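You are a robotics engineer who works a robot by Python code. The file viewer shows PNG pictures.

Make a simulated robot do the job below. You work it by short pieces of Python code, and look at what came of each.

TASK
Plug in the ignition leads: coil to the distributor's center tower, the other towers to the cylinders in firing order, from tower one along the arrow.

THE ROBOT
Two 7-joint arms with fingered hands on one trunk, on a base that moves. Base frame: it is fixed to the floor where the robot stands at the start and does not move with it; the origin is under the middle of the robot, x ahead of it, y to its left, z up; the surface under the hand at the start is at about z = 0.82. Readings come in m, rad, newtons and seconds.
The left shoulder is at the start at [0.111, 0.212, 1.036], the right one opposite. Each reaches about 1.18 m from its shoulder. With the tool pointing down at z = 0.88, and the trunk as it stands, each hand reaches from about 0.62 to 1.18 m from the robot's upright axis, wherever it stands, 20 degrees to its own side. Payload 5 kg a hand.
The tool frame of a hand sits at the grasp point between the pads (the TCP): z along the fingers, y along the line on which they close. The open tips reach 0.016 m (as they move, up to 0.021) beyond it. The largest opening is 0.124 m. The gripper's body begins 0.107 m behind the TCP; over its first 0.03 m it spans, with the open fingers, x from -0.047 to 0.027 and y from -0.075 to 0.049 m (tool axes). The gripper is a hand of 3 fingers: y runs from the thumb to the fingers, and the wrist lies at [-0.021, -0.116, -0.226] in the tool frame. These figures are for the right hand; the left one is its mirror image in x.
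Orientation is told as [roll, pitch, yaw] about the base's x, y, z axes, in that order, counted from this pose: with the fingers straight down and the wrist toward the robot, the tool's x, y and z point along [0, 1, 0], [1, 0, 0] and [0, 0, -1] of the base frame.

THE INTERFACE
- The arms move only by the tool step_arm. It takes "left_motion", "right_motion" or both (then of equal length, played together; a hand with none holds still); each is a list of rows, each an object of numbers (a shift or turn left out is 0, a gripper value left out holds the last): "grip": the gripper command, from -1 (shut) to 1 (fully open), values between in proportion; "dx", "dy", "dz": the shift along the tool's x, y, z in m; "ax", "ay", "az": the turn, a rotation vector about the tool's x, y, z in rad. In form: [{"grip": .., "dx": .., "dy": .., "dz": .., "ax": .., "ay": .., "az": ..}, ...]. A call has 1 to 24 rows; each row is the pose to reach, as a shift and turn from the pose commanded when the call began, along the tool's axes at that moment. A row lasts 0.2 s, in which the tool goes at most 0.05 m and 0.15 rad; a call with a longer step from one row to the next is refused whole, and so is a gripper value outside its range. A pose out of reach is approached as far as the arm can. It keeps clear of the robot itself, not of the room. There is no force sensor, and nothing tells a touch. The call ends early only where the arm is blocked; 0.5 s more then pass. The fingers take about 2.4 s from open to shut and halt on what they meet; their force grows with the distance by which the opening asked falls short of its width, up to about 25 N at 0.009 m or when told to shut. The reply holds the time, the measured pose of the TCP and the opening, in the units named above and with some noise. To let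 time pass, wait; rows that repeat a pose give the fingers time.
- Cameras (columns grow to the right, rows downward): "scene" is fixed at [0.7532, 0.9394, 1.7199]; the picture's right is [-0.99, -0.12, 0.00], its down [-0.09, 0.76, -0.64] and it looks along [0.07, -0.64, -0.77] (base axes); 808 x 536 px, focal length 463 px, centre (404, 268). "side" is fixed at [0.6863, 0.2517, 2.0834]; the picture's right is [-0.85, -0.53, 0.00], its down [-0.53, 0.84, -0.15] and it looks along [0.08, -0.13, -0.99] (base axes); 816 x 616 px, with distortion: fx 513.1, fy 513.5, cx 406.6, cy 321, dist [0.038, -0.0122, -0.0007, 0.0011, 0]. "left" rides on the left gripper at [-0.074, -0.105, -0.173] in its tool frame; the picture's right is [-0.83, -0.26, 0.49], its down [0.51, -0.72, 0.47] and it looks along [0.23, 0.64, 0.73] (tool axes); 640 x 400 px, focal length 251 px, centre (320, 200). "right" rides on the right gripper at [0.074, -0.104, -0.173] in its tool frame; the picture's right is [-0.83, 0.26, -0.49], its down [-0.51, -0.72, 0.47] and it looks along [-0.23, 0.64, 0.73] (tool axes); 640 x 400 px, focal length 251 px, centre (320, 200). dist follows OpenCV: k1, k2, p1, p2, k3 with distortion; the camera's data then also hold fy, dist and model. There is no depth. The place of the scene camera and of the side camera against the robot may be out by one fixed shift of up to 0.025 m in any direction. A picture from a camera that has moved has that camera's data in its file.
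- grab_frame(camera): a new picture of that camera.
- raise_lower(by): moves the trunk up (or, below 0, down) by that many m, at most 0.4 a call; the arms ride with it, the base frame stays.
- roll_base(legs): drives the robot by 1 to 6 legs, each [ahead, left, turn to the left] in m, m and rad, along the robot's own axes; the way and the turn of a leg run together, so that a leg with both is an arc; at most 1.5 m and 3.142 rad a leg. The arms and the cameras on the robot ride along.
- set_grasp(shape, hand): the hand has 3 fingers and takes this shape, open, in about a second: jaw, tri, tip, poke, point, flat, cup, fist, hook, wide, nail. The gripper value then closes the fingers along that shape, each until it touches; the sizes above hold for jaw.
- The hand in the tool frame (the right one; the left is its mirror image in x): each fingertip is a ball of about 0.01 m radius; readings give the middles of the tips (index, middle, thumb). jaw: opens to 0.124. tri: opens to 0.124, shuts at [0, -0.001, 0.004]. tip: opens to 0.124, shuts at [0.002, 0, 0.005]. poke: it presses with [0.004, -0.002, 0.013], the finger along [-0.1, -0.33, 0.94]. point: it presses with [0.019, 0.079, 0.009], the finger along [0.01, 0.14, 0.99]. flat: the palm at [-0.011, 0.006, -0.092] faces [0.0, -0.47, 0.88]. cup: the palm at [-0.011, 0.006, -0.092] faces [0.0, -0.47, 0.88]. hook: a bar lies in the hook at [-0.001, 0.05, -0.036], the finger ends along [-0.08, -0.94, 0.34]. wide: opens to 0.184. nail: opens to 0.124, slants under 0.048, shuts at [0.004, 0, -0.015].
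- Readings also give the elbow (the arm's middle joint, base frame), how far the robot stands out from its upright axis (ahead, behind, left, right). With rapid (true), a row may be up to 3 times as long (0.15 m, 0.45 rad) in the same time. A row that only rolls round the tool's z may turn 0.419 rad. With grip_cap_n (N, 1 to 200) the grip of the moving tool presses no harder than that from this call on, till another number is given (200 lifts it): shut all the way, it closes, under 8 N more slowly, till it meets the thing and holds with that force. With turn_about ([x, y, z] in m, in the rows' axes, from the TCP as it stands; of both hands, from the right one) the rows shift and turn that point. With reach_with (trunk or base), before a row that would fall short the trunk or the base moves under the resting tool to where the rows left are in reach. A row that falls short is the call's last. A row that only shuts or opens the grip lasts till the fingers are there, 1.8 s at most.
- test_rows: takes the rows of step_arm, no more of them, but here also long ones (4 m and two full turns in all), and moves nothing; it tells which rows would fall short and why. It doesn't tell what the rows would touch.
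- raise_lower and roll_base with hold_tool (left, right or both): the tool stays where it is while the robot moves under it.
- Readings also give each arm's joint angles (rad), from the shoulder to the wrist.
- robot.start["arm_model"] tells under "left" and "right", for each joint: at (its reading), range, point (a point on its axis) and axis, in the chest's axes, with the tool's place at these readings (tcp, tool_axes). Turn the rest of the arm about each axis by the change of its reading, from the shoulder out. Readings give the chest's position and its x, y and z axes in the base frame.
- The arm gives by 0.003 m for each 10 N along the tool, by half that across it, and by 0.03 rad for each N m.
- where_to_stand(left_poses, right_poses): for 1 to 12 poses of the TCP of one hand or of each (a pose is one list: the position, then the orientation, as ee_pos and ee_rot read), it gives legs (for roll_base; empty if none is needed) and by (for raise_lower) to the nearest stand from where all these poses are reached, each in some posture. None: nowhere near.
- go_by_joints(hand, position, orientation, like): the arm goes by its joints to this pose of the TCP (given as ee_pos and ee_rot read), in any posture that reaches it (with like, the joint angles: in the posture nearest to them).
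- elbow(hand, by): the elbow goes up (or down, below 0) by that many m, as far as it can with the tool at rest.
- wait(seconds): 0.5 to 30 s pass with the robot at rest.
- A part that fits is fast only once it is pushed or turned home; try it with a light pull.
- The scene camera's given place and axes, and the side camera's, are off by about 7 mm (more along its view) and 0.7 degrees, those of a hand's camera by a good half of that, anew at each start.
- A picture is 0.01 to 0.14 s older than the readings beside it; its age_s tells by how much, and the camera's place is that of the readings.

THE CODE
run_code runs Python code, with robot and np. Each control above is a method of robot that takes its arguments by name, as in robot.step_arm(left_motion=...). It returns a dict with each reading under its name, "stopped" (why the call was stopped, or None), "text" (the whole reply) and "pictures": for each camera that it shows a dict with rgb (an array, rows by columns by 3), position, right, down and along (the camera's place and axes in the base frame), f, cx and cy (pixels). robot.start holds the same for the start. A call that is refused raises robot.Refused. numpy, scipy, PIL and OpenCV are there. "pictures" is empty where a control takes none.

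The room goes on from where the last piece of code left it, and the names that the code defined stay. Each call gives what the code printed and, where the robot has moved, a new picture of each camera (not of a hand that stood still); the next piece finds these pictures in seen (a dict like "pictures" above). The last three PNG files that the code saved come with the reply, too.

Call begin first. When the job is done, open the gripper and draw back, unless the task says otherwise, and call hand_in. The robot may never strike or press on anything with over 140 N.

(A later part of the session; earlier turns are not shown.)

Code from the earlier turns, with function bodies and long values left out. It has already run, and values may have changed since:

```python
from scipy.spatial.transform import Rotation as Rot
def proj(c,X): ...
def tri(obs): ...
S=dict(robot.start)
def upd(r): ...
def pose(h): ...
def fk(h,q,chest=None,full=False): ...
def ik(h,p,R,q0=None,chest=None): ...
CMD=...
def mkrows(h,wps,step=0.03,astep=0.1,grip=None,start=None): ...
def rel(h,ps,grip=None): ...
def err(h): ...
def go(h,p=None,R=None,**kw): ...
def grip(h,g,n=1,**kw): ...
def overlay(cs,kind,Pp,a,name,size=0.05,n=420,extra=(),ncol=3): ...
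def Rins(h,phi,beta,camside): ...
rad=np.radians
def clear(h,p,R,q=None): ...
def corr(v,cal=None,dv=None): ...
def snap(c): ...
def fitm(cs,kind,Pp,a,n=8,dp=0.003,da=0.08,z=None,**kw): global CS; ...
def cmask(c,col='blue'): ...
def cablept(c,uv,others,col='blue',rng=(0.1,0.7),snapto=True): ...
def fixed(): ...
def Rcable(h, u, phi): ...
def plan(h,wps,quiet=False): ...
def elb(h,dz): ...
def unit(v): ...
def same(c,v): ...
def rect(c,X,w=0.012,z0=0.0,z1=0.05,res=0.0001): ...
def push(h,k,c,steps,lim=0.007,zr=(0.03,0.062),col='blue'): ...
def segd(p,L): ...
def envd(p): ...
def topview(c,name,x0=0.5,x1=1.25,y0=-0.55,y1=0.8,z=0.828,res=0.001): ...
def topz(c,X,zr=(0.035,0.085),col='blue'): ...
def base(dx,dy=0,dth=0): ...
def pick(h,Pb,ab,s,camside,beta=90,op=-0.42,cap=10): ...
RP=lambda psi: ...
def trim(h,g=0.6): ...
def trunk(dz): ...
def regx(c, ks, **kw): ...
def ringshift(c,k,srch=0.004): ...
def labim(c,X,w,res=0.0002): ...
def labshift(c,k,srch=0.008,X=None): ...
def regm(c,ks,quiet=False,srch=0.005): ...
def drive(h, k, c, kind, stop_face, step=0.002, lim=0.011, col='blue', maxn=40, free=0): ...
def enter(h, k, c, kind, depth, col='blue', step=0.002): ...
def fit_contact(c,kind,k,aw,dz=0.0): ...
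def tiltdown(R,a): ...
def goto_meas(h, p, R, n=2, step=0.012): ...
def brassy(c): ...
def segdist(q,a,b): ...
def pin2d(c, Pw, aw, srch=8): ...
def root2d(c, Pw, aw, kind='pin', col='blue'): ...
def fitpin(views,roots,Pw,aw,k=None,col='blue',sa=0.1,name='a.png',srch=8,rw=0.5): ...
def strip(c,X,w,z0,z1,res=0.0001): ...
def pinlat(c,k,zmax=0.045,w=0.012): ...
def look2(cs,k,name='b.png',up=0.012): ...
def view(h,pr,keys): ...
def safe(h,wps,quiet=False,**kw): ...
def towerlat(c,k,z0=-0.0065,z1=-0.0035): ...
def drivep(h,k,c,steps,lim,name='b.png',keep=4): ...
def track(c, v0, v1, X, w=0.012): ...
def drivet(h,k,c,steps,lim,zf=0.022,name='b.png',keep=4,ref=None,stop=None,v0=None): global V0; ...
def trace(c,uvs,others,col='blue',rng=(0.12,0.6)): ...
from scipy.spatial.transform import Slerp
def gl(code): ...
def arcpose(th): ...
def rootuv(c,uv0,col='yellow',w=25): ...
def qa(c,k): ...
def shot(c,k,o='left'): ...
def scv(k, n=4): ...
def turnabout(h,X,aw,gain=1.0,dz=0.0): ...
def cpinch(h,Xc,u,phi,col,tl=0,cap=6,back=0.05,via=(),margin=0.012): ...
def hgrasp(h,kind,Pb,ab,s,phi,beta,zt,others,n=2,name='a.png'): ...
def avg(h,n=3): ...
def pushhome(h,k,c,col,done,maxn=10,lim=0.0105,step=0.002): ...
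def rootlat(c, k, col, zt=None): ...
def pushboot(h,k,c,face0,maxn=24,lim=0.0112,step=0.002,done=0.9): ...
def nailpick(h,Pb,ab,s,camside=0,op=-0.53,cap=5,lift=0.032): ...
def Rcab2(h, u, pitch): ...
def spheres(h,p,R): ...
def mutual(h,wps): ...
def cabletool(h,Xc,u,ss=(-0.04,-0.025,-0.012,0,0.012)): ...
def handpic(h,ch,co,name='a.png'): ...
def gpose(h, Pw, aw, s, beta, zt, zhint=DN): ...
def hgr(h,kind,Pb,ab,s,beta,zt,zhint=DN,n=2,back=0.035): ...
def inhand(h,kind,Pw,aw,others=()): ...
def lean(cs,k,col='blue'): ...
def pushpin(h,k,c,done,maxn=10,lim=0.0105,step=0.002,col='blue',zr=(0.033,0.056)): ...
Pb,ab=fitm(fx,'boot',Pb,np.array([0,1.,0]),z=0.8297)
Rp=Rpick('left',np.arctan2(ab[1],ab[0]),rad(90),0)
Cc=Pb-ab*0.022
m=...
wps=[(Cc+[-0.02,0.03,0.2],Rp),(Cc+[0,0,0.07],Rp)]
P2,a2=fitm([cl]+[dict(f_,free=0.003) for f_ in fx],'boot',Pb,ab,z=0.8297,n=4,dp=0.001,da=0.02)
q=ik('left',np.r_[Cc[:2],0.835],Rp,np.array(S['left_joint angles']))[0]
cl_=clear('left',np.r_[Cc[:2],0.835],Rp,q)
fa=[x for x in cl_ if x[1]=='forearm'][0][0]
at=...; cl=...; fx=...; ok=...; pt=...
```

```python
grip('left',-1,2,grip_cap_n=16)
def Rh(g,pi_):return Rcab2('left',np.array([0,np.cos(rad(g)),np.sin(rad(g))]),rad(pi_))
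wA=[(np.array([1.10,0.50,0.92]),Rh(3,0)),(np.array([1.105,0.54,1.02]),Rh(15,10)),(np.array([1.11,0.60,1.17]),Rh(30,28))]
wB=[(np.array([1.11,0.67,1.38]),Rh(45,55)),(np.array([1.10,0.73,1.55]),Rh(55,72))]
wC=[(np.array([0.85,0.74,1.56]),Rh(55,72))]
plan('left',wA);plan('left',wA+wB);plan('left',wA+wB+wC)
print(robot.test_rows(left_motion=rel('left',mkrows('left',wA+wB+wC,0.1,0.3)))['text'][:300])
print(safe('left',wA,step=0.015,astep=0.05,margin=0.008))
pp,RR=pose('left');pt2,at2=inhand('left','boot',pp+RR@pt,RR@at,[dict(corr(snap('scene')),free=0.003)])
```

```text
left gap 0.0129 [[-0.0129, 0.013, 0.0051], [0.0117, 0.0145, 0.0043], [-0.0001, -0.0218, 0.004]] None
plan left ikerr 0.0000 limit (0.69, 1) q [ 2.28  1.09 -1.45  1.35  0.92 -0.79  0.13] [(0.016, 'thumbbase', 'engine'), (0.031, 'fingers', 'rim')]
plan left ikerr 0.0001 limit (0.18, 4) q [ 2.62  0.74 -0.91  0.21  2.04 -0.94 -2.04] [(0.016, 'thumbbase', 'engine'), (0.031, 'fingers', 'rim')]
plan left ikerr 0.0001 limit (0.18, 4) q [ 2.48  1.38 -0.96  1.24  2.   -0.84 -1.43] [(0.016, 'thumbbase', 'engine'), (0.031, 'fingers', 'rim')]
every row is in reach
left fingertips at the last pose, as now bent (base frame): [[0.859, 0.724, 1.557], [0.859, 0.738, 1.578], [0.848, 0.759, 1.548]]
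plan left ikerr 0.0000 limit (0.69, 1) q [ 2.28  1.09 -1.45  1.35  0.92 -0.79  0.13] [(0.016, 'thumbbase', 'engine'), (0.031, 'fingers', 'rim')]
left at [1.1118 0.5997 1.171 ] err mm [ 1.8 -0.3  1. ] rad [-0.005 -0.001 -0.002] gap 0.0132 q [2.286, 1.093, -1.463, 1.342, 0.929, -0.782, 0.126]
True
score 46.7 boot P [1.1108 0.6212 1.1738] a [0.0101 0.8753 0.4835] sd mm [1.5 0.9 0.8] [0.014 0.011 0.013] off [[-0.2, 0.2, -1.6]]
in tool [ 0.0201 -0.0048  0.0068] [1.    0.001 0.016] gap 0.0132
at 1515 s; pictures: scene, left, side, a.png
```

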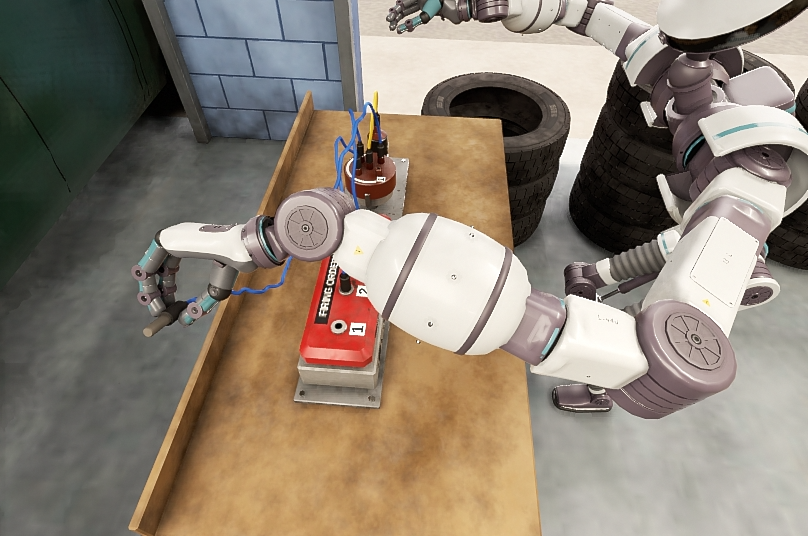

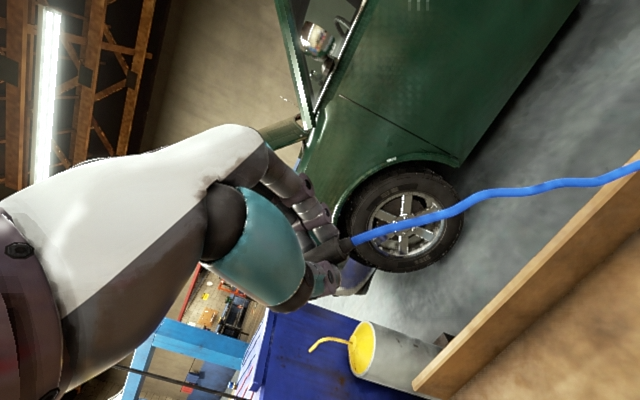

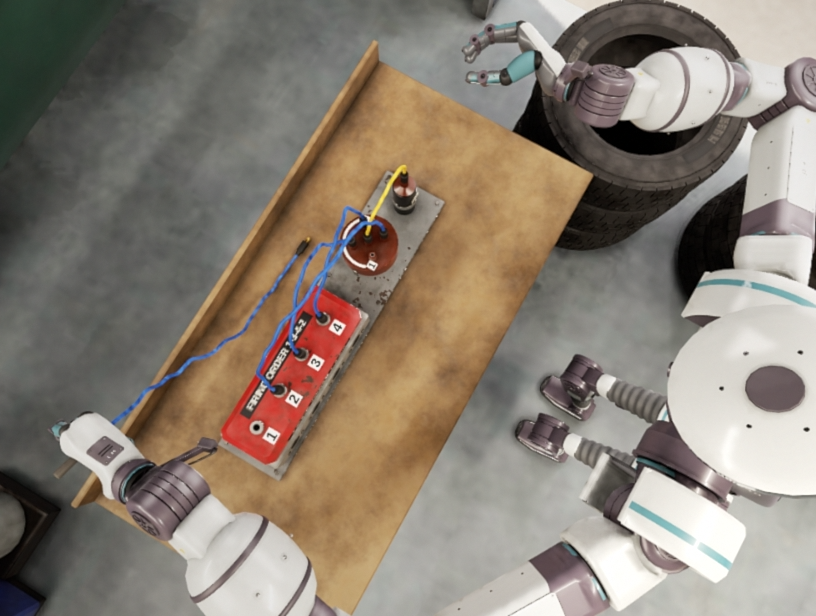

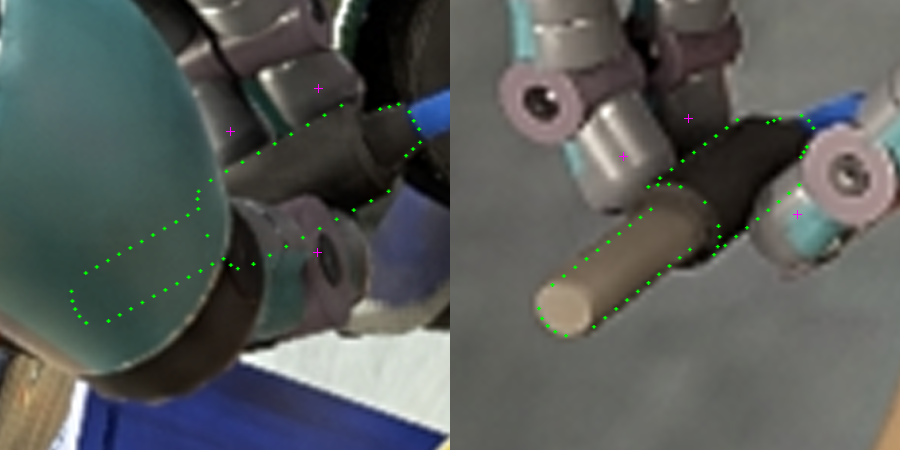

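```python
wB=[(np.array([1.085,0.67,1.34]),Rh(38,52)),(np.array([1.05,0.72,1.47]),Rh(42,68))]
plan('left',wB)
print(safe('left',wB,step=0.015,astep=0.05,margin=0.008));print(S['left_elbow'],S['chest position'])
def rootpix(h):
    c=corr(avg(h,1));m=cmask(c);ys,xs=np.nonzero(m[200:290,280:380]);x=xs+280;y=ys+200
    if len(x)<10:return None
    s=x-0.6*y if h=='left' else -x-0.6*y
    j=np.argsort(s)[:8];return np.round([x[j].mean(),y[j].mean()],1)
print(rootpix('left'),S['left_finger_gap'])
```

```text
plan left ikerr 0.0000 limit (0.59, 1) q [ 2.32  1.14 -1.03  1.01  2.02 -0.57 -1.39] [(0.184, 'camera', 'cableB'), (0.25, 'thumb', 'engine')]
plan left ikerr 0.0000 limit (0.59, 1) q [ 2.32  1.14 -1.03  1.01  2.02 -0.57 -1.39] [(0.184, 'camera', 'cableB'), (0.25, 'thumb', 'engine')]
left at [1.049  0.7195 1.4733] err mm [-1.  -0.5  3.3] rad [ 0.004 -0.004 -0.003] gap 0.0141 q [2.379, 1.141, -1.086, 0.991, 2.053, -0.572, -1.405]
True
[0.4514, 0.6336, 1.219] [0.2164, -0.0008, 1.1608]
[352.9 241. ] 0.0141
at 1522 s; pictures: scene, left, side
```

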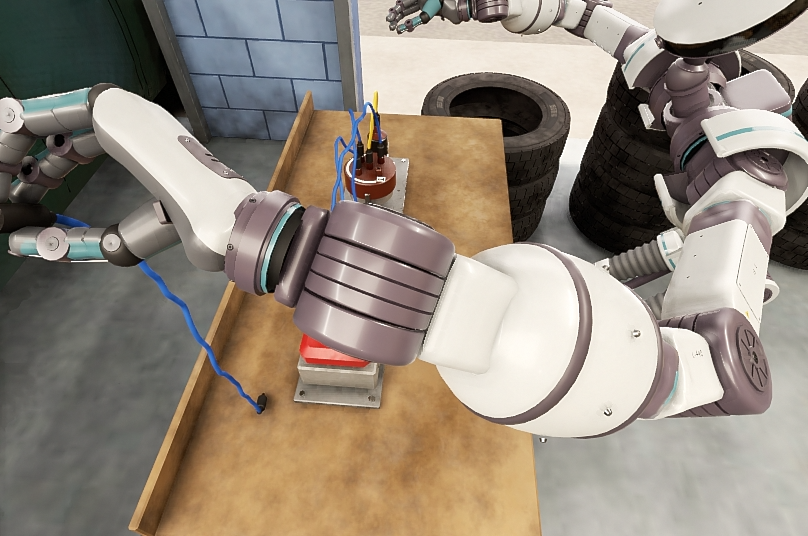

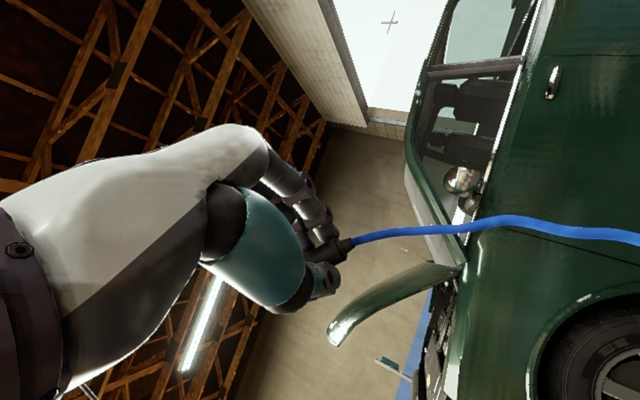

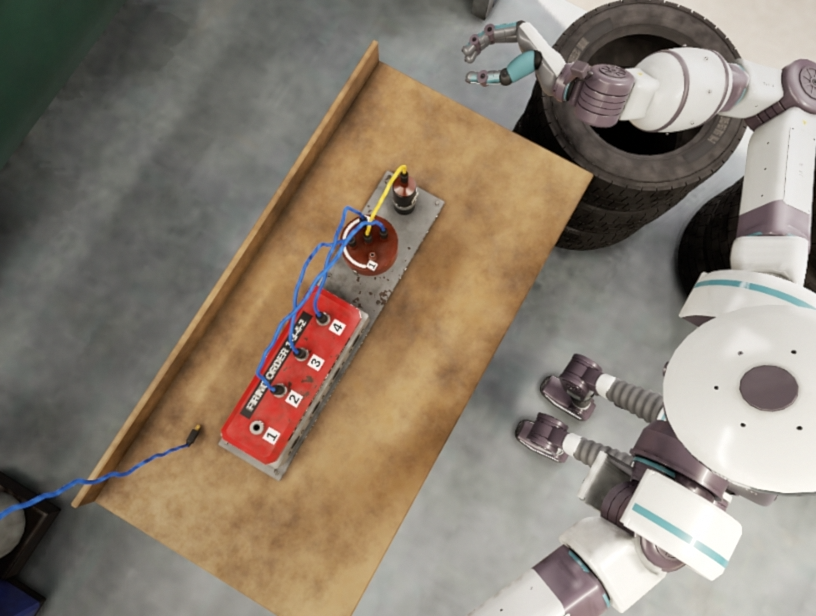

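```python
def smooth(h,p1,R1=None,T=4.0,via=None,margin=0.01):
    # one move with a soft start and stop, against swinging
    p0,R0_=CMD[h];R1=R0_ if R1 is None else R1;p1=np.array(p1,float)
    d,bad,lm=plan(h,[(p1,R1)])
    t=robot.test_rows(**{h+'_motion':rel(h,mkrows(h,[(p1,R1)],0.1,0.3))})['text']
    if d<margin or bad>0.002 or lm<0.04 or not t.startswith('every row'):print('NOT MOVED',t[:200]);return False
    n=min(int(T/0.2),23);s=np.arange(1,n+1)/n;s=s-np.sin(2*np.pi*s)/(2*np.pi);sl=Slerp([0,1],Rot.from_matrix([R0_,R1]))
    rows=[(p0+(p1-p0)*x,sl(min(max(x,0),1)).as_matrix()) for x in s]+[(p1,R1)]
    r=upd(robot.step_arm(**{h+'_motion':rel(h,rows)}));CMD[h]=(p1,R1)
    if r['stopped']:print('STOPPED',r['stopped']);CMD[h]=pose(h);return False
    print(h,'at',pose(h)[0],'q',S[h+'_joint angles'],'gap',S[h+'_finger_gap']);return True
print(smooth('left',[1.045,0.725,1.545],T=3.2))
robot.wait(seconds=1.5)
print(smooth('left',[0.87,0.73,1.545],T=4.6),rootpix('left'))
```

```text
plan left ikerr 0.0000 limit (0.43, 1) q [ 2.54  1.04 -1.1   0.81  1.99 -0.69 -1.4 ] [(0.341, 'forearm', 'table'), (0.459, 'camera', 'cableB')]
left at [1.0455 0.7249 1.5462] q [2.534, 1.035, -1.098, 0.81, 1.986, -0.693, -1.407] gap 0.0118
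True
plan left ikerr 0.0000 limit (0.39, 1) q [ 2.58  1.39 -1.13  1.3   1.89 -0.72 -1.1 ] [(0.36, 'forearm', 'table'), (0.505, 'camera', 'cableB')]
left at [0.8696 0.7305 1.5443] q [2.567, 1.389, -1.112, 1.293, 1.894, -0.728, -1.098] gap 0.0125
True [353.4 245.9]
at 1537 s; pictures: scene, left, side
```

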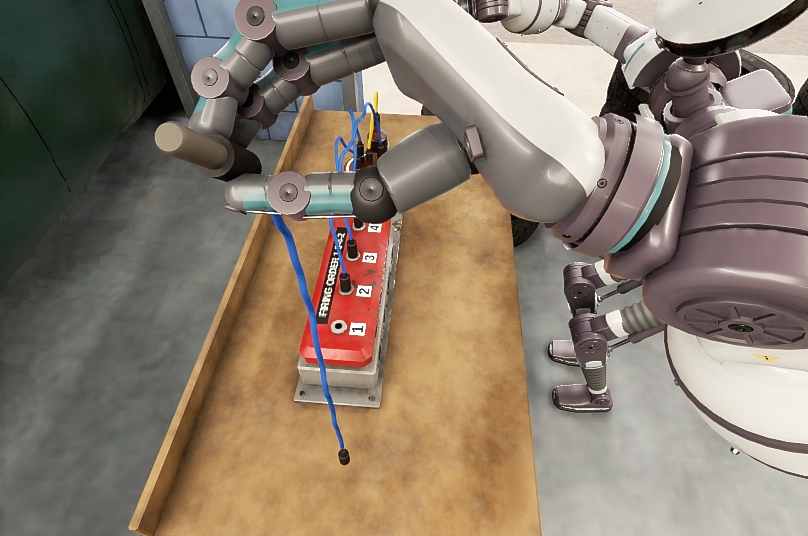

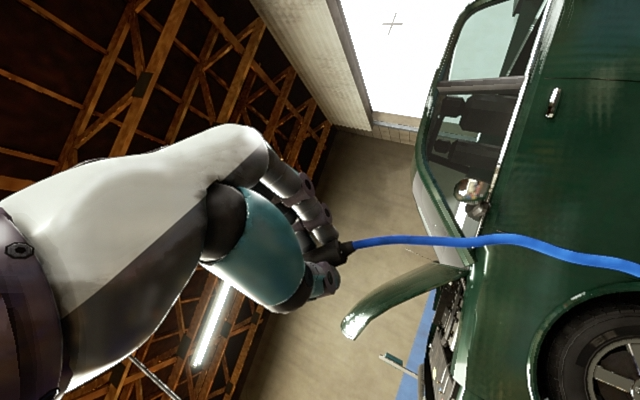

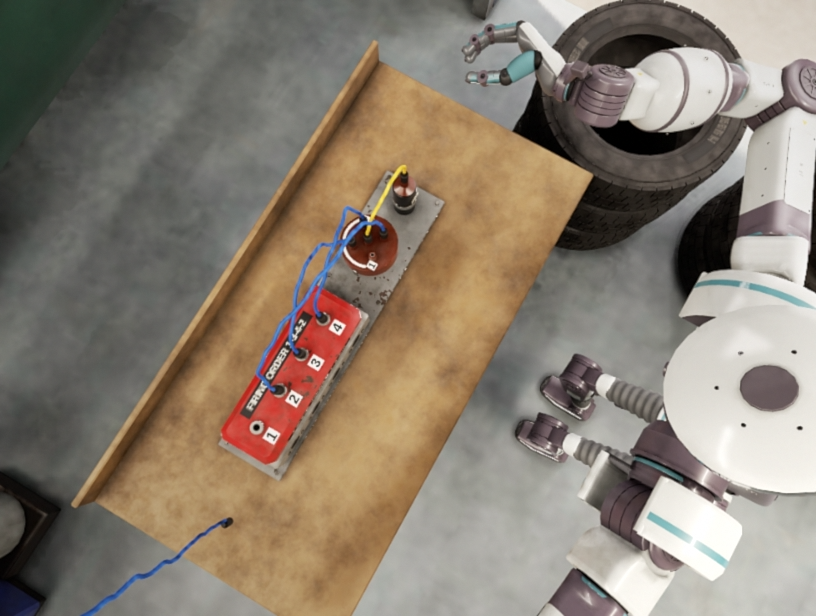

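```python
pp,RR=pose('left');pt3,at3=inhand('left','boot',pp+RR@pt2,RR@at2,[dict(corr(snap('scene')),free=0.004)])
for i in range(4):
    f_=fixed();X_=tri(f_,[cmp_ for cmp_ in[(344,457),(227,522)]]) if False else None
    print(rootpix('left'),S['left_finger_gap']);upd(robot.wait(seconds=0.5))
```

```text
score 21.9 boot P [0.8737 0.7522 1.5533] a [-0.0521  0.7434  0.6669] sd mm [1.8 0.5 0.6] [0.013 0.01  0.01 ] off [[0.6, 3.6, -2.5]]
in tool [ 0.0222 -0.0057  0.0068] [ 0.999 -0.019 -0.048] gap 0.0125
[355.2 245.4] 0.0125
[355.4 245.9] 0.0125
[355.4 245.9] 0.0125
[355.4 245.9] 0.0125
at 1546 s; pictures: scene, side, a.png
```

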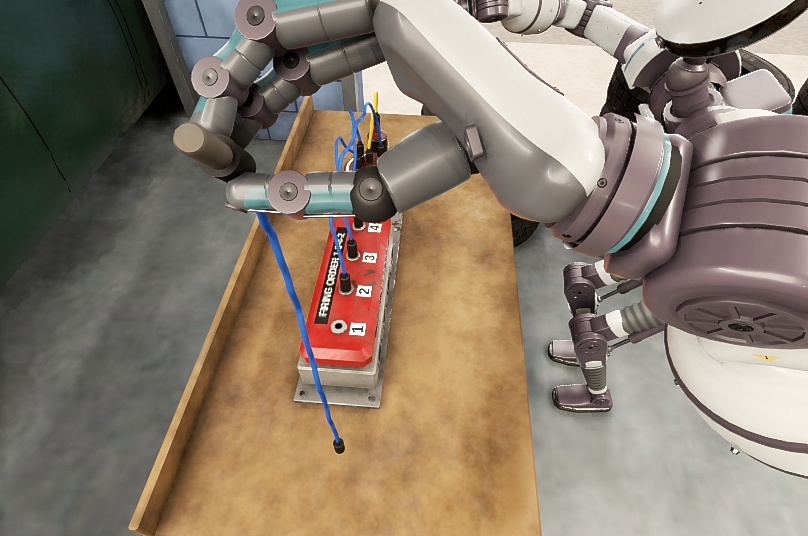

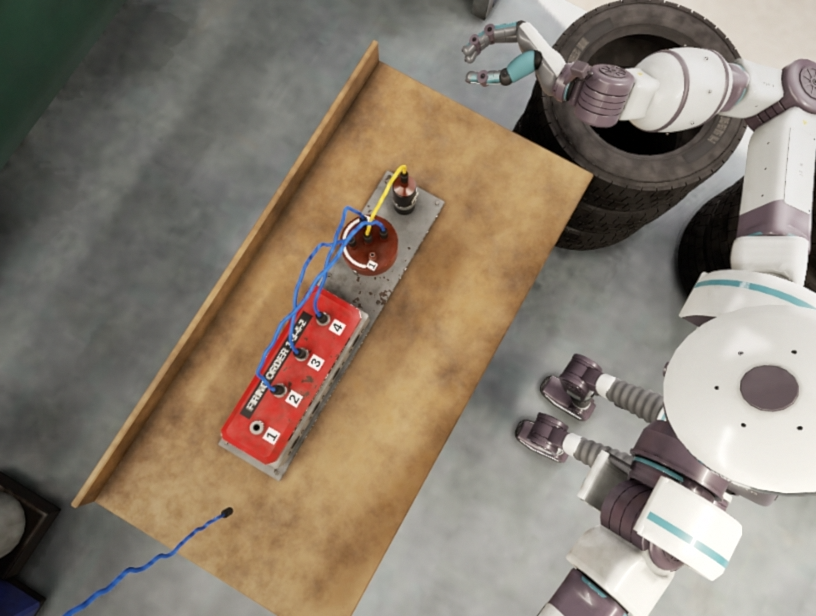

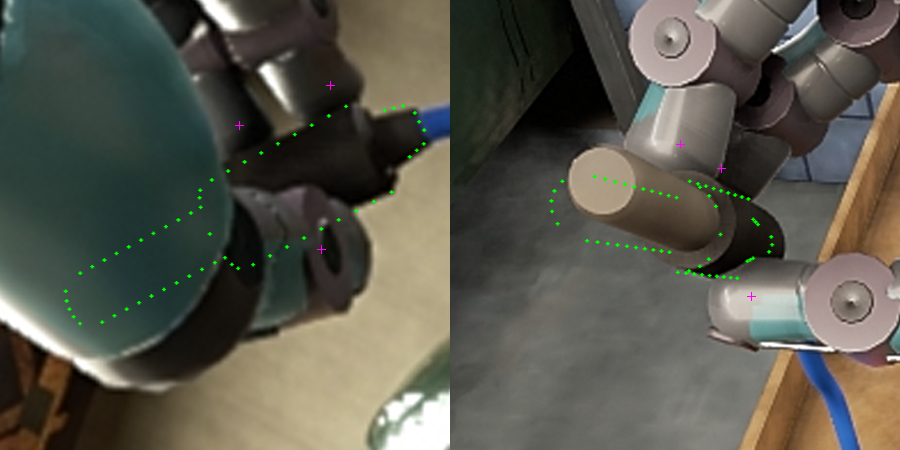

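```python
ok=smooth('left',[0.76,0.69,1.56],Rh(62,86),T=4.0);print(rootpix('left'))
if ok:
    ok=smooth('left',[0.76,0.35,1.56],Rh(62,86),T=4.6);print(rootpix('left'),S['left_elbow'])
```

```text
plan left ikerr 0.0000 limit (0.43, 1) q [ 2.53  1.54 -1.02  1.4   2.39 -0.89 -1.72] [(0.363, 'forearm', 'table'), (0.55, 'camera', 'engine')]
left at [0.7609 0.6919 1.561 ] q [2.468, 1.532, -0.953, 1.391, 2.388, -0.895, -1.724] gap 0.0122
[355.5 247.2]
plan left ikerr 0.0000 limit (0.44, 1) q [ 2.52  1.4  -0.98  2.06  1.47 -0.63 -0.62] [(0.362, 'forearm', 'table'), (0.458, 'tips', 'cableB')]
left at [0.7597 0.3521 1.561 ] q [2.519, 1.412, -0.991, 2.065, 1.471, -0.611, -0.621] gap 0.0121
[355.5 247.2] [0.3233, 0.6791, 1.2116]
at 1556 s; pictures: scene, left, side
```

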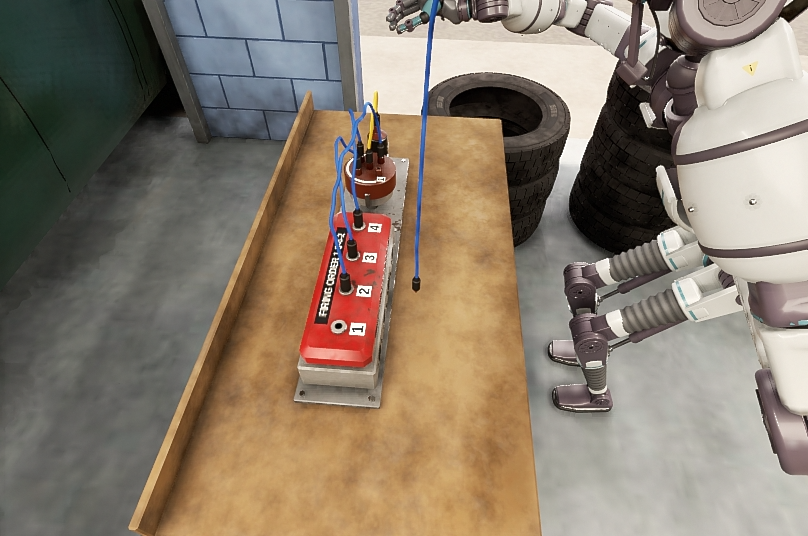

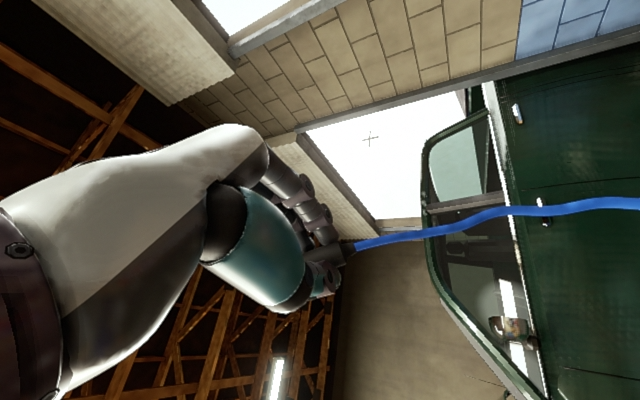

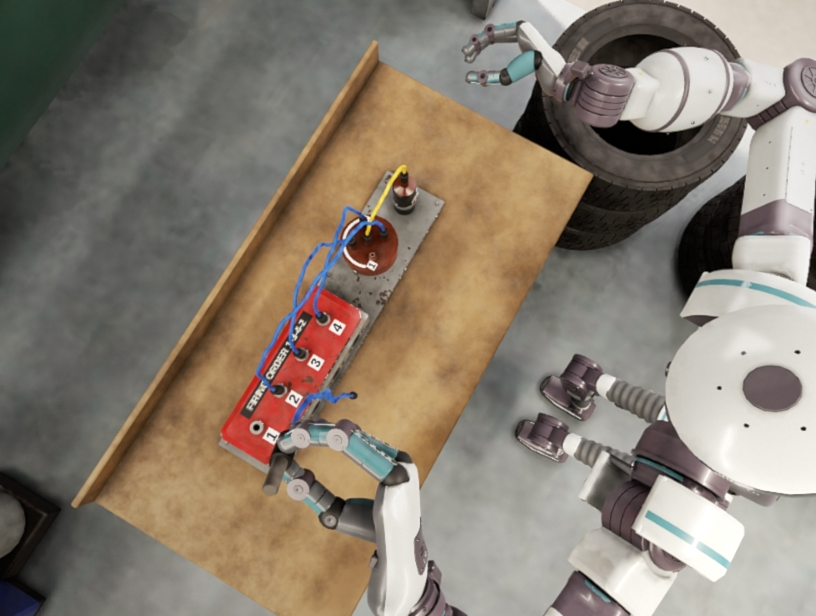

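```python
fx=fixed();Xp,e_=tri([(fx[0],np.array([416,284.])),(fx[1],np.array([353,395.]))]);print(Xp,e_)
ok=smooth('left',[0.755,0.33,1.64],T=3.0);print(rootpix('left'))
e0=err('right')[0];b0=list(S['robot x, y, heading'])
r=upd(robot.roll_base(legs=[[-0.129,0,0]],hold_tool='left'));print(r['stopped'],b0,S['robot x, y, heading'],np.round(err('left')[0]*1000,1),rootpix('left'))
p,R=pose('right');CMD['right']=(p-0.5*e0,R)
p,R=pose('left');CMD['left']=(p,R) if np.linalg.norm(err('left')[0])>0.004 else CMD['left']
Rr=Rins('right',rad(55),rad(88),0)
print(safe('right',[(np.array([0.78,-0.10,1.12]),Rins('right',rad(50),rad(80),0)),(np.array([0.725,0.20,1.065]),Rr)]),rootpix('left'))
```

```text
[0.7951 0.3053 0.8947] [array([-0.3, -0.1]), array([0.3, 0.2])]
plan left ikerr 0.0000 limit (0.33, 1) q [ 2.64  1.24 -0.96  1.93  1.46 -0.78 -0.61] [(0.37, 'forearm', 'table'), (0.481, 'tips', 'cableB')]
left at [0.7557 0.3307 1.641 ] q [2.62, 1.248, -0.949, 1.936, 1.461, -0.773, -0.614] gap 0.0121
[355.2 249. ]
None [0.1476, 0.0014, -0.002] [0.0196, 0.0023, -0.001] [4.4 0.5 1.3] [355.2 249. ]
plan right ikerr 0.0000 limit (0.2, 4) q [ 1.4   0.28 -1.11  2.15 -0.36 -1.3   2.58] [(0.031, 'forearm', 'table'), (0.121, 'fingers', 'cableY')]
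right at [0.7262 0.198  1.063 ] err mm [ 1.2 -2.  -2. ] rad [-0.002  0.001 -0.002] gap 0.0273 q [1.398, 0.281, -1.108, 2.147, -0.356, -1.295, 2.576]
True [355.2 247.4]
at 1570 s; pictures: scene, right, left, side
```

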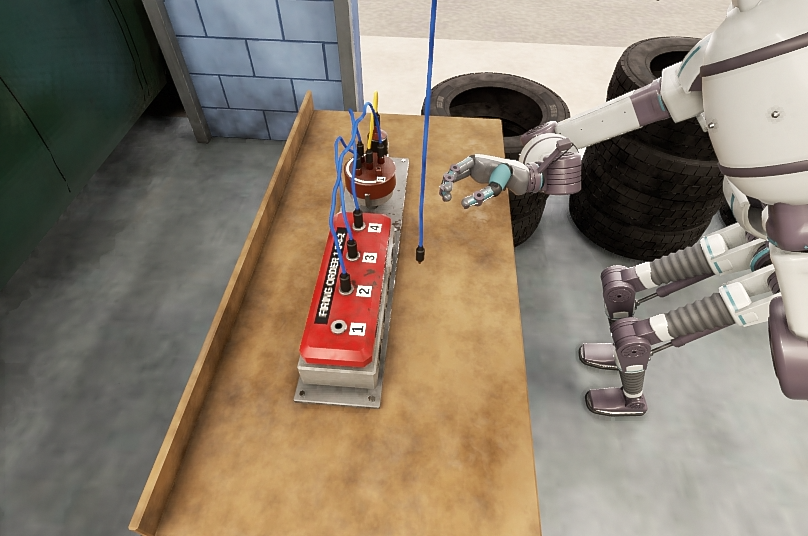

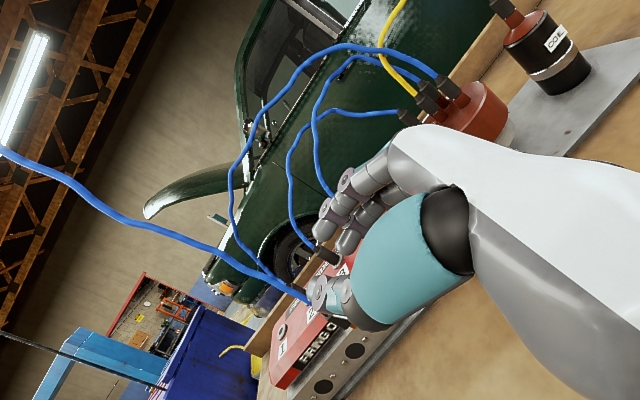

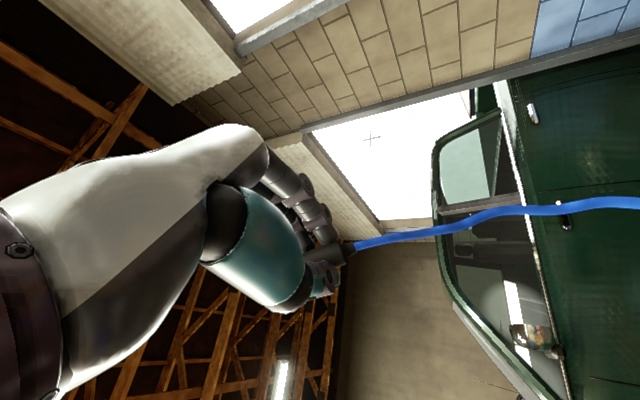

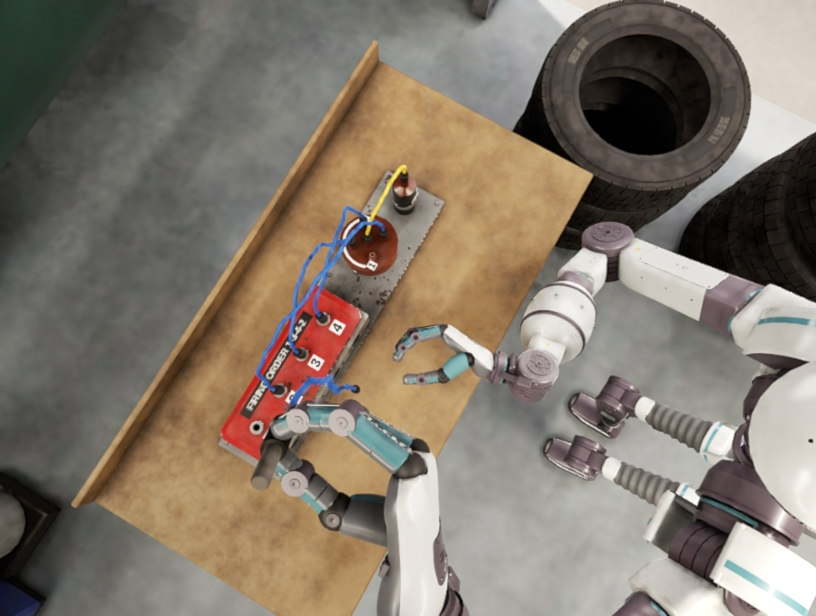

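```python
grip('right',-0.35,1)
fx=fixed();Xp,e_=tri([(fx[0],np.array([420,254.])),(fx[1],np.array([356,389.]))]);print(Xp,e_)
def cabz(h,X0,dzs,others):
    c=corr(snap(h));d=np.linalg.norm(X0-c['position'])
    return np.array([cablept(c,proj(c,X0+[0,0,dz]),others(),'blue',rng=(d-0.04,d+0.04))[0] for dz in dzs])
X0=Xp+[0,0,0.095]
for i in range(3):
    P=cabz('right',X0,(-0.02,0,0.02),lambda:[corr(snap('scene'))]);print(np.round(P,4).tolist());upd(robot.wait(seconds=0.5))
u=unit(P[2]-P[0]);Xc=P.mean(0);print(u,Xc,rootpix('left'))
u=unit(u*0.5+[0,0,0.5]);R=Rcable('right',u,rad(55));p=Xc-R[:,2]*0.002
print(safe('right',[(p-R[:,2]*0.05,R)],step=0.02))
cr=corr(snap('right'));pp,RR=pose('right');P=cabz('right',Xc,(-0.005,0.01,0.025),lambda:[corr(snap('scene'))]);print(np.round((P-pp)@RR,4))
handpic('right',cr,corr(snap('scene')))
```

```text
right gap 0.0381 [[0.0121, 0.0296, 0.005], [-0.0126, 0.0296, 0.0049], [0.0, -0.0311, 0.0036]] None
[0.7897 0.288  0.9756] [array([0., 0.]), array([-0., -0.])]
[[0.792, 0.2867, 1.0503], [0.7931, 0.2861, 1.0695], [0.7937, 0.2884, 1.09]]
[[0.792, 0.2868, 1.0503], [0.7932, 0.286, 1.0694], [0.7935, 0.2885, 1.0899]]
[[0.792, 0.2868, 1.0503], [0.7931, 0.2863, 1.0698], [0.7936, 0.2885, 1.09]]
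[0.0391 0.0441 0.9983] [0.7929 0.2872 1.07  ] [355.4 247.9]
plan right ikerr 0.0000 limit (0.41, 7) q [ 1.45  0.19 -1.11  2.   -0.36 -1.25  2.59] [(0.016, 'forearm', 'table'), (0.122, 'fingers', 'engine')]
right at [0.7646 0.2426 1.0734] err mm [ 1.5 -2.   1.9] rad [-0.002  0.002 -0.002] gap 0.0385 q [1.449, 0.185, -1.107, 1.998, -0.351, -1.251, 2.59]
True
[[-0.0054 -0.0041  0.0545]
 [ 0.008  -0.0033  0.0541]
 [ 0.0232 -0.0035  0.054 ]]
at 1574 s; pictures: scene, right, side, a.png
```

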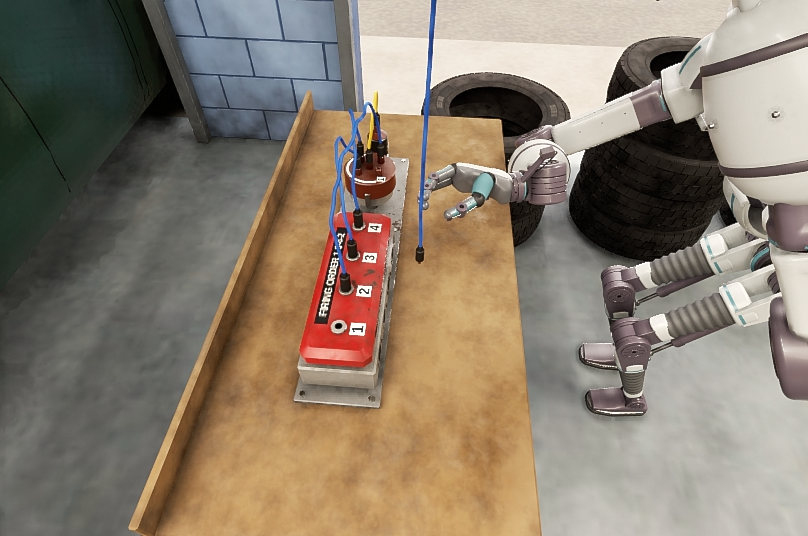

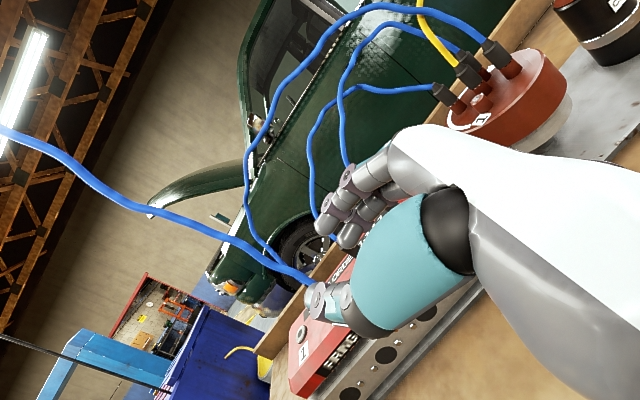

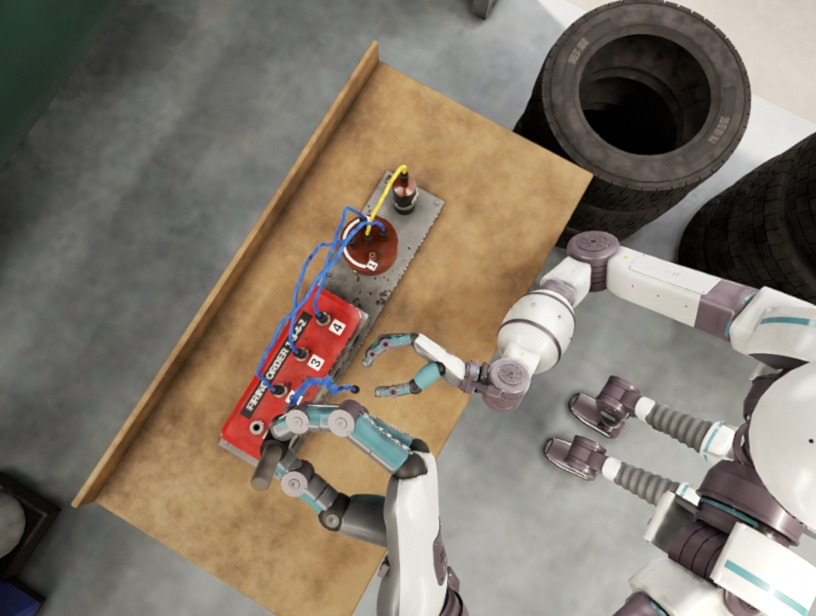

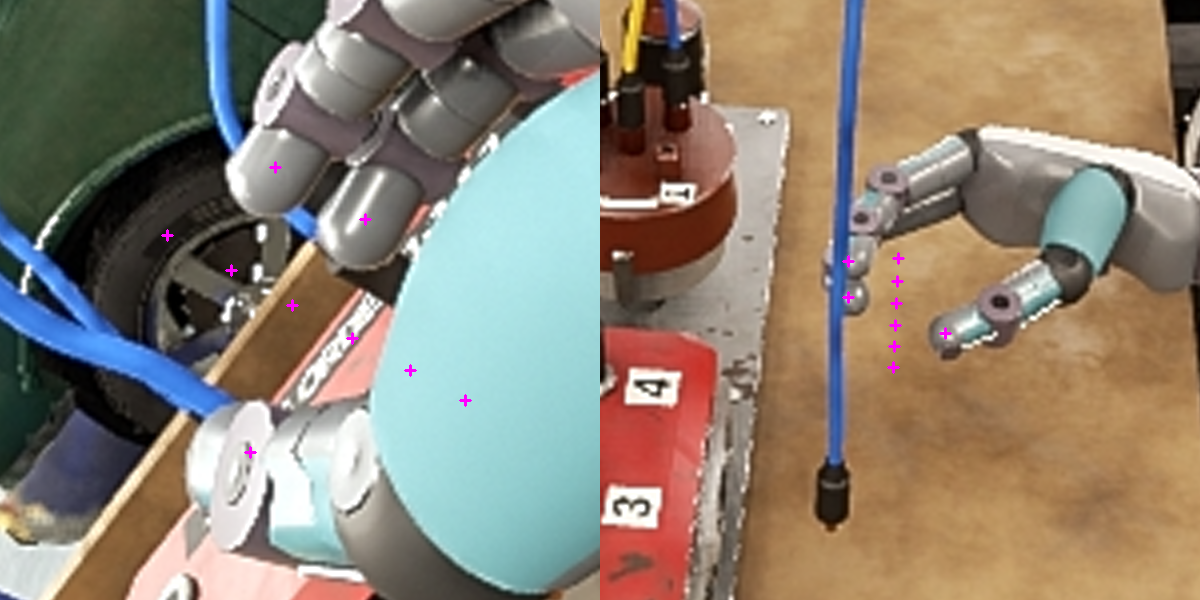

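```python
print(clear('right',*pose('right'),S['right_joint angles'])[:2])
elb('right',0.04)
print(safe('right',[(CMD['right'][0]+R@np.array([0,-0.0032,0.0532]),R)],step=0.012,margin=0.005))
pp,RR=pose('right');P=cabz('right',Xc,(0.0,0.012,0.03),lambda:[corr(snap('scene'))]);T=(P-pp)@RR;print(np.round(T,4))
if abs(T[:,1].mean())<0.005 and -0.003<T[:,2].mean()<0.004:
    grip('right',-1,3,grip_cap_n=6)
handpic('right',corr(snap('right')),corr(snap('scene')))
```

```text
[(0.016, 'forearm', 'table'), (0.03, 'forearm', 'table')]
elbow None [0.5025, -0.2869, 0.8994] [1.536, 0.223, -1.194, 2.0, -0.326, -1.286, 2.691] [ 1.5 -2.4  1.5]
plan right ikerr 0.0000 limit (0.29, 7) q [ 1.56  0.13 -1.21  1.86 -0.34 -1.24  2.71] [(0.02, 'forearm', 'table'), (0.105, 'fingers', 'engine')]
right at [0.7905 0.2881 1.0722] err mm [-0.5 -1.9  2.2] rad [ 0.001  0.001 -0.001] gap 0.0385 q [1.566, 0.133, -1.201, 1.868, -0.335, -1.251, 2.702]
True
[[-0.0021  0.0025  0.0007]
 [ 0.0098  0.0026  0.0009]
 [ 0.0271  0.0011  0.0031]]
right gap 0.0001 [[0.0126, 0.0071, 0.0061], [-0.0122, 0.008, 0.0057], [0.0009, -0.0156, 0.0047]] None
at 1579 s; pictures: scene, right, side, a.png
```

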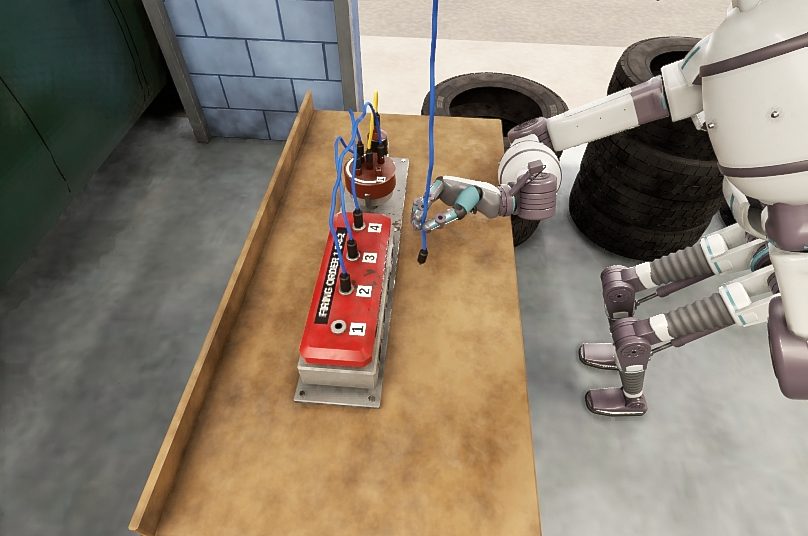

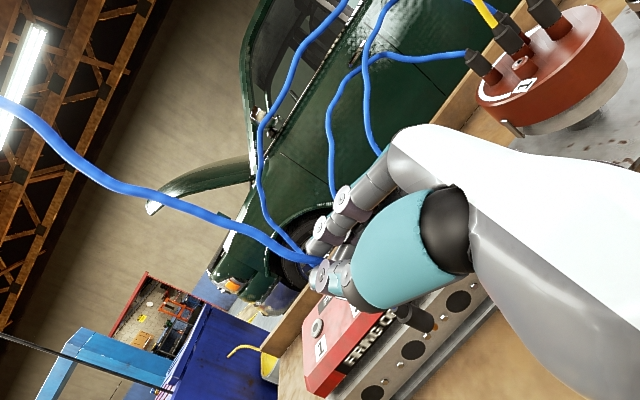

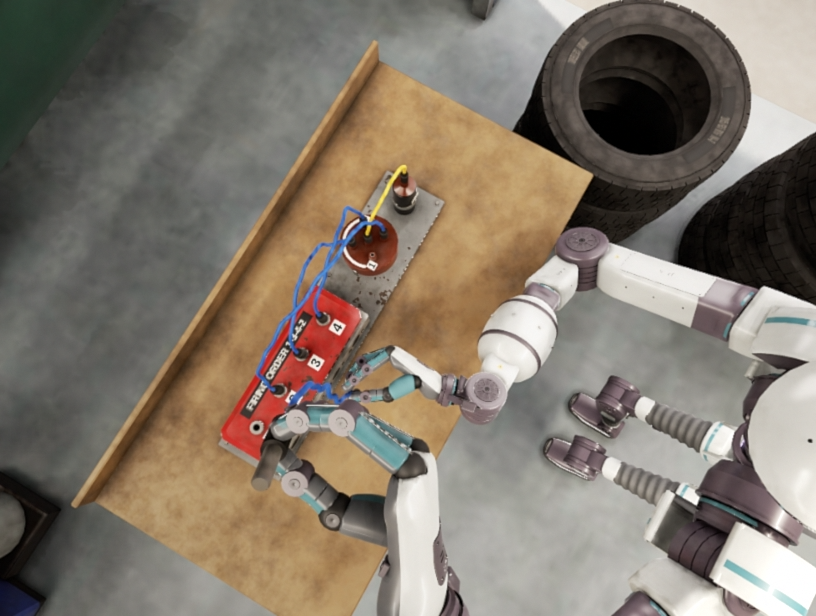

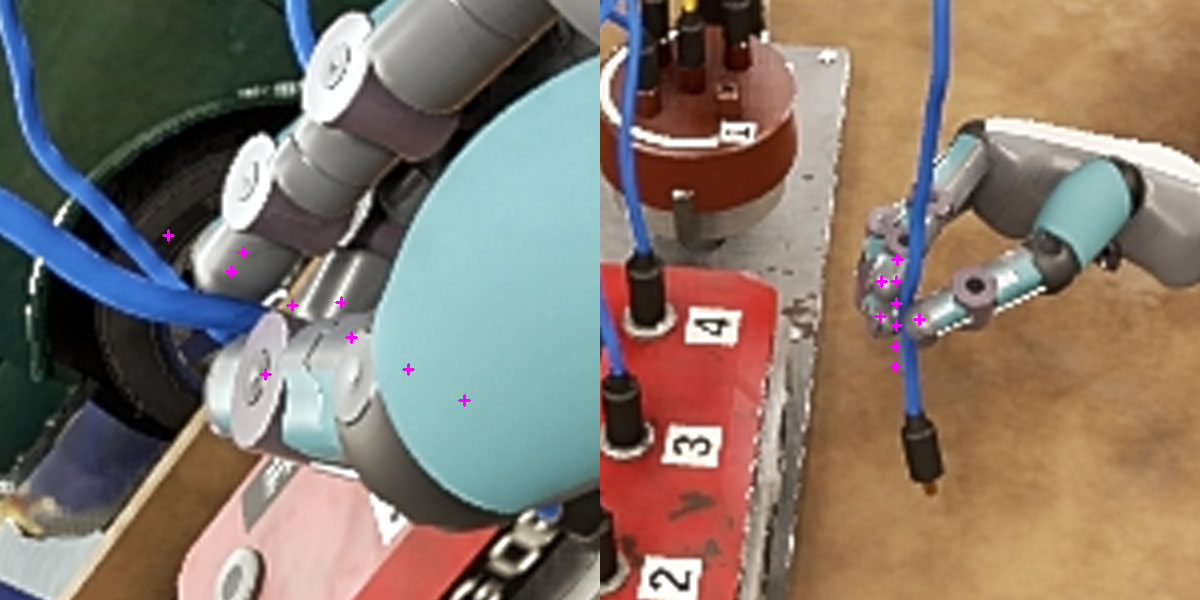

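```python
print(safe('left',[(np.array([0.76,0.43,1.55]),Rh(45,72))],step=0.02,astep=0.06),rootpix('left'))
p,R=CMD['right'];Rt=Rot.from_rotvec([-rad(15),0,0]).as_matrix()@R
print(safe('right',[(np.array([0.78,0.20,1.085]),Rt)],step=0.012,astep=0.04,margin=0.005))
wps=[(np.array([0.76,0.53,1.38]),Rh(20,48)),(np.array([0.755,0.59,1.18]),Rh(0,20)),(np.array([0.75,0.60,1.0]),Rh(-8,5))]
print(mutual('left',wps))
print(safe('left',wps,step=0.018,astep=0.06),rootpix('left'),S['right_finger_gap'])
```

```text
plan left ikerr 0.0000 limit (0.5, 1) q [ 2.42  1.28 -1.    1.85  1.11 -0.69 -0.22] [(0.407, 'forearm', 'table'), (0.473, 'tips', 'cableB')]
left at [0.7574 0.4299 1.5488] err mm [-2.6 -0.1 -1.2] rad [-0.003 -0.001  0.003] gap 0.0125 q [2.433, 1.286, -1.018, 1.854, 1.108, -0.684, -0.206]
True [354.9 246.4]
plan right ikerr 0.0000 limit (0.46, 4) q [ 1.67  0.33 -1.21  2.05 -0.12 -1.34  2.48] [(0.031, 'forearm', 'table'), (0.113, 'fingers', 'engine')]
right at [0.7791 0.1988 1.0858] err mm [-0.9 -1.2  0.8] rad [-0.001  0.001  0.002] gap 0.0001 q [1.663, 0.332, -1.204, 2.053, -0.12, -1.339, 2.468]
True
(0.314, 'cam', 'camera')
plan left ikerr 0.0000 limit (0.59, 1) q [ 2.02  1.5  -1.33  1.66  1.56 -0.95  0.22] [(0.105, 'fingers', 'engine'), (0.116, 'tips', 'engine')]
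left at [0.747  0.5974 0.9991] err mm [-3.  -2.6 -0.9] rad [ 0.003 -0.006  0.005] gap 0.0122 q [1.829, 1.501, -1.129, 1.677, 1.539, -0.955, 0.236]
True [354.9 247.4] 0.0001
at 1600 s; pictures: scene, right, left, side
```

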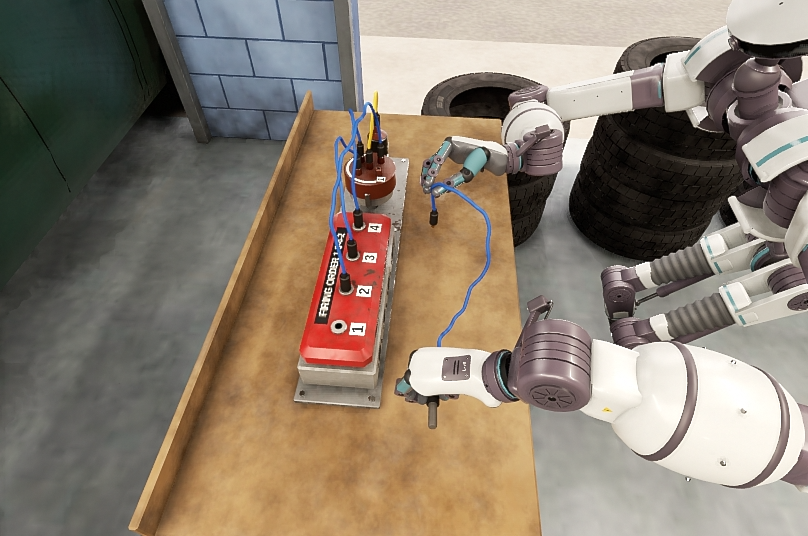

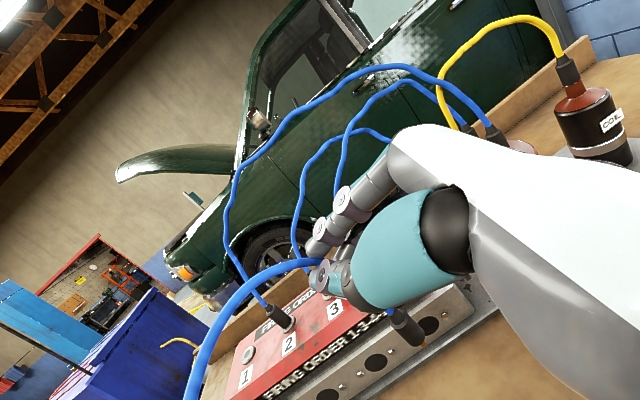

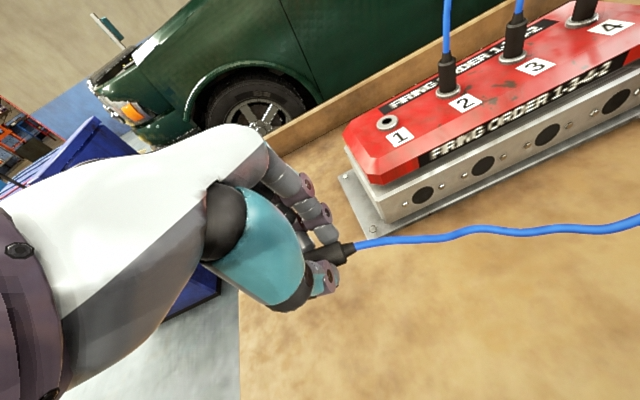

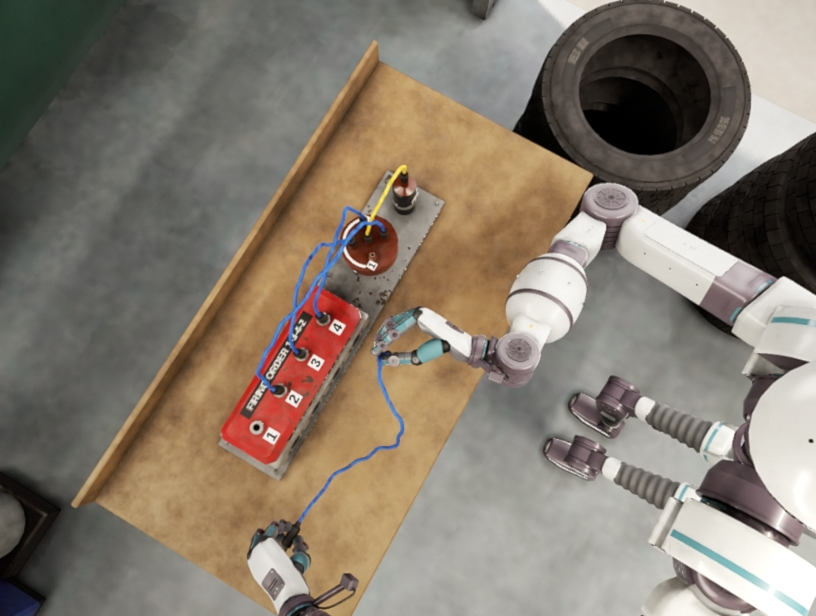

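```python
Rn_=Rh(0,0)
print(safe('left',[(np.array([0.765,0.635,0.93]),Rh(-5,2)),(np.array([0.775,0.625,0.86]),Rn_)],step=0.015,astep=0.05,margin=0.005),rootpix('left'))
e0=err('left')[0][2]
for z in(0.845,0.840,0.837):
    go('left',np.r_[CMD['left'][0][:2],z],step=0.006,quiet=True,settle=3);e=err('left')[0];print(pose('left')[0],np.round(e*1000,1))
    if e[2]-e0>0.003:break
print(rootpix('left'))
```

```text
plan left ikerr 0.0000 limit (0.96, 4) q [ 1.72  1.39 -1.23  1.55  1.38 -0.86  0.2 ] [(0.024, 'tips', 'table'), (0.049, 'fingers', 'table')]
left at [0.7743 0.6213 0.8568] err mm [-0.7 -3.7 -3.2] rad [ 0.001 -0.004  0.002] gap 0.0122 q [1.663, 1.388, -1.182, 1.557, 1.36, -0.855, 0.211]
True [355.2 248. ]
[0.7757 0.6226 0.8442] [ 0.7 -2.4 -0.8]
[0.7744 0.6233 0.8423] [-0.6 -1.7  2.3]
[354.5 246.2]
at 1607 s; pictures: scene, left, side
```

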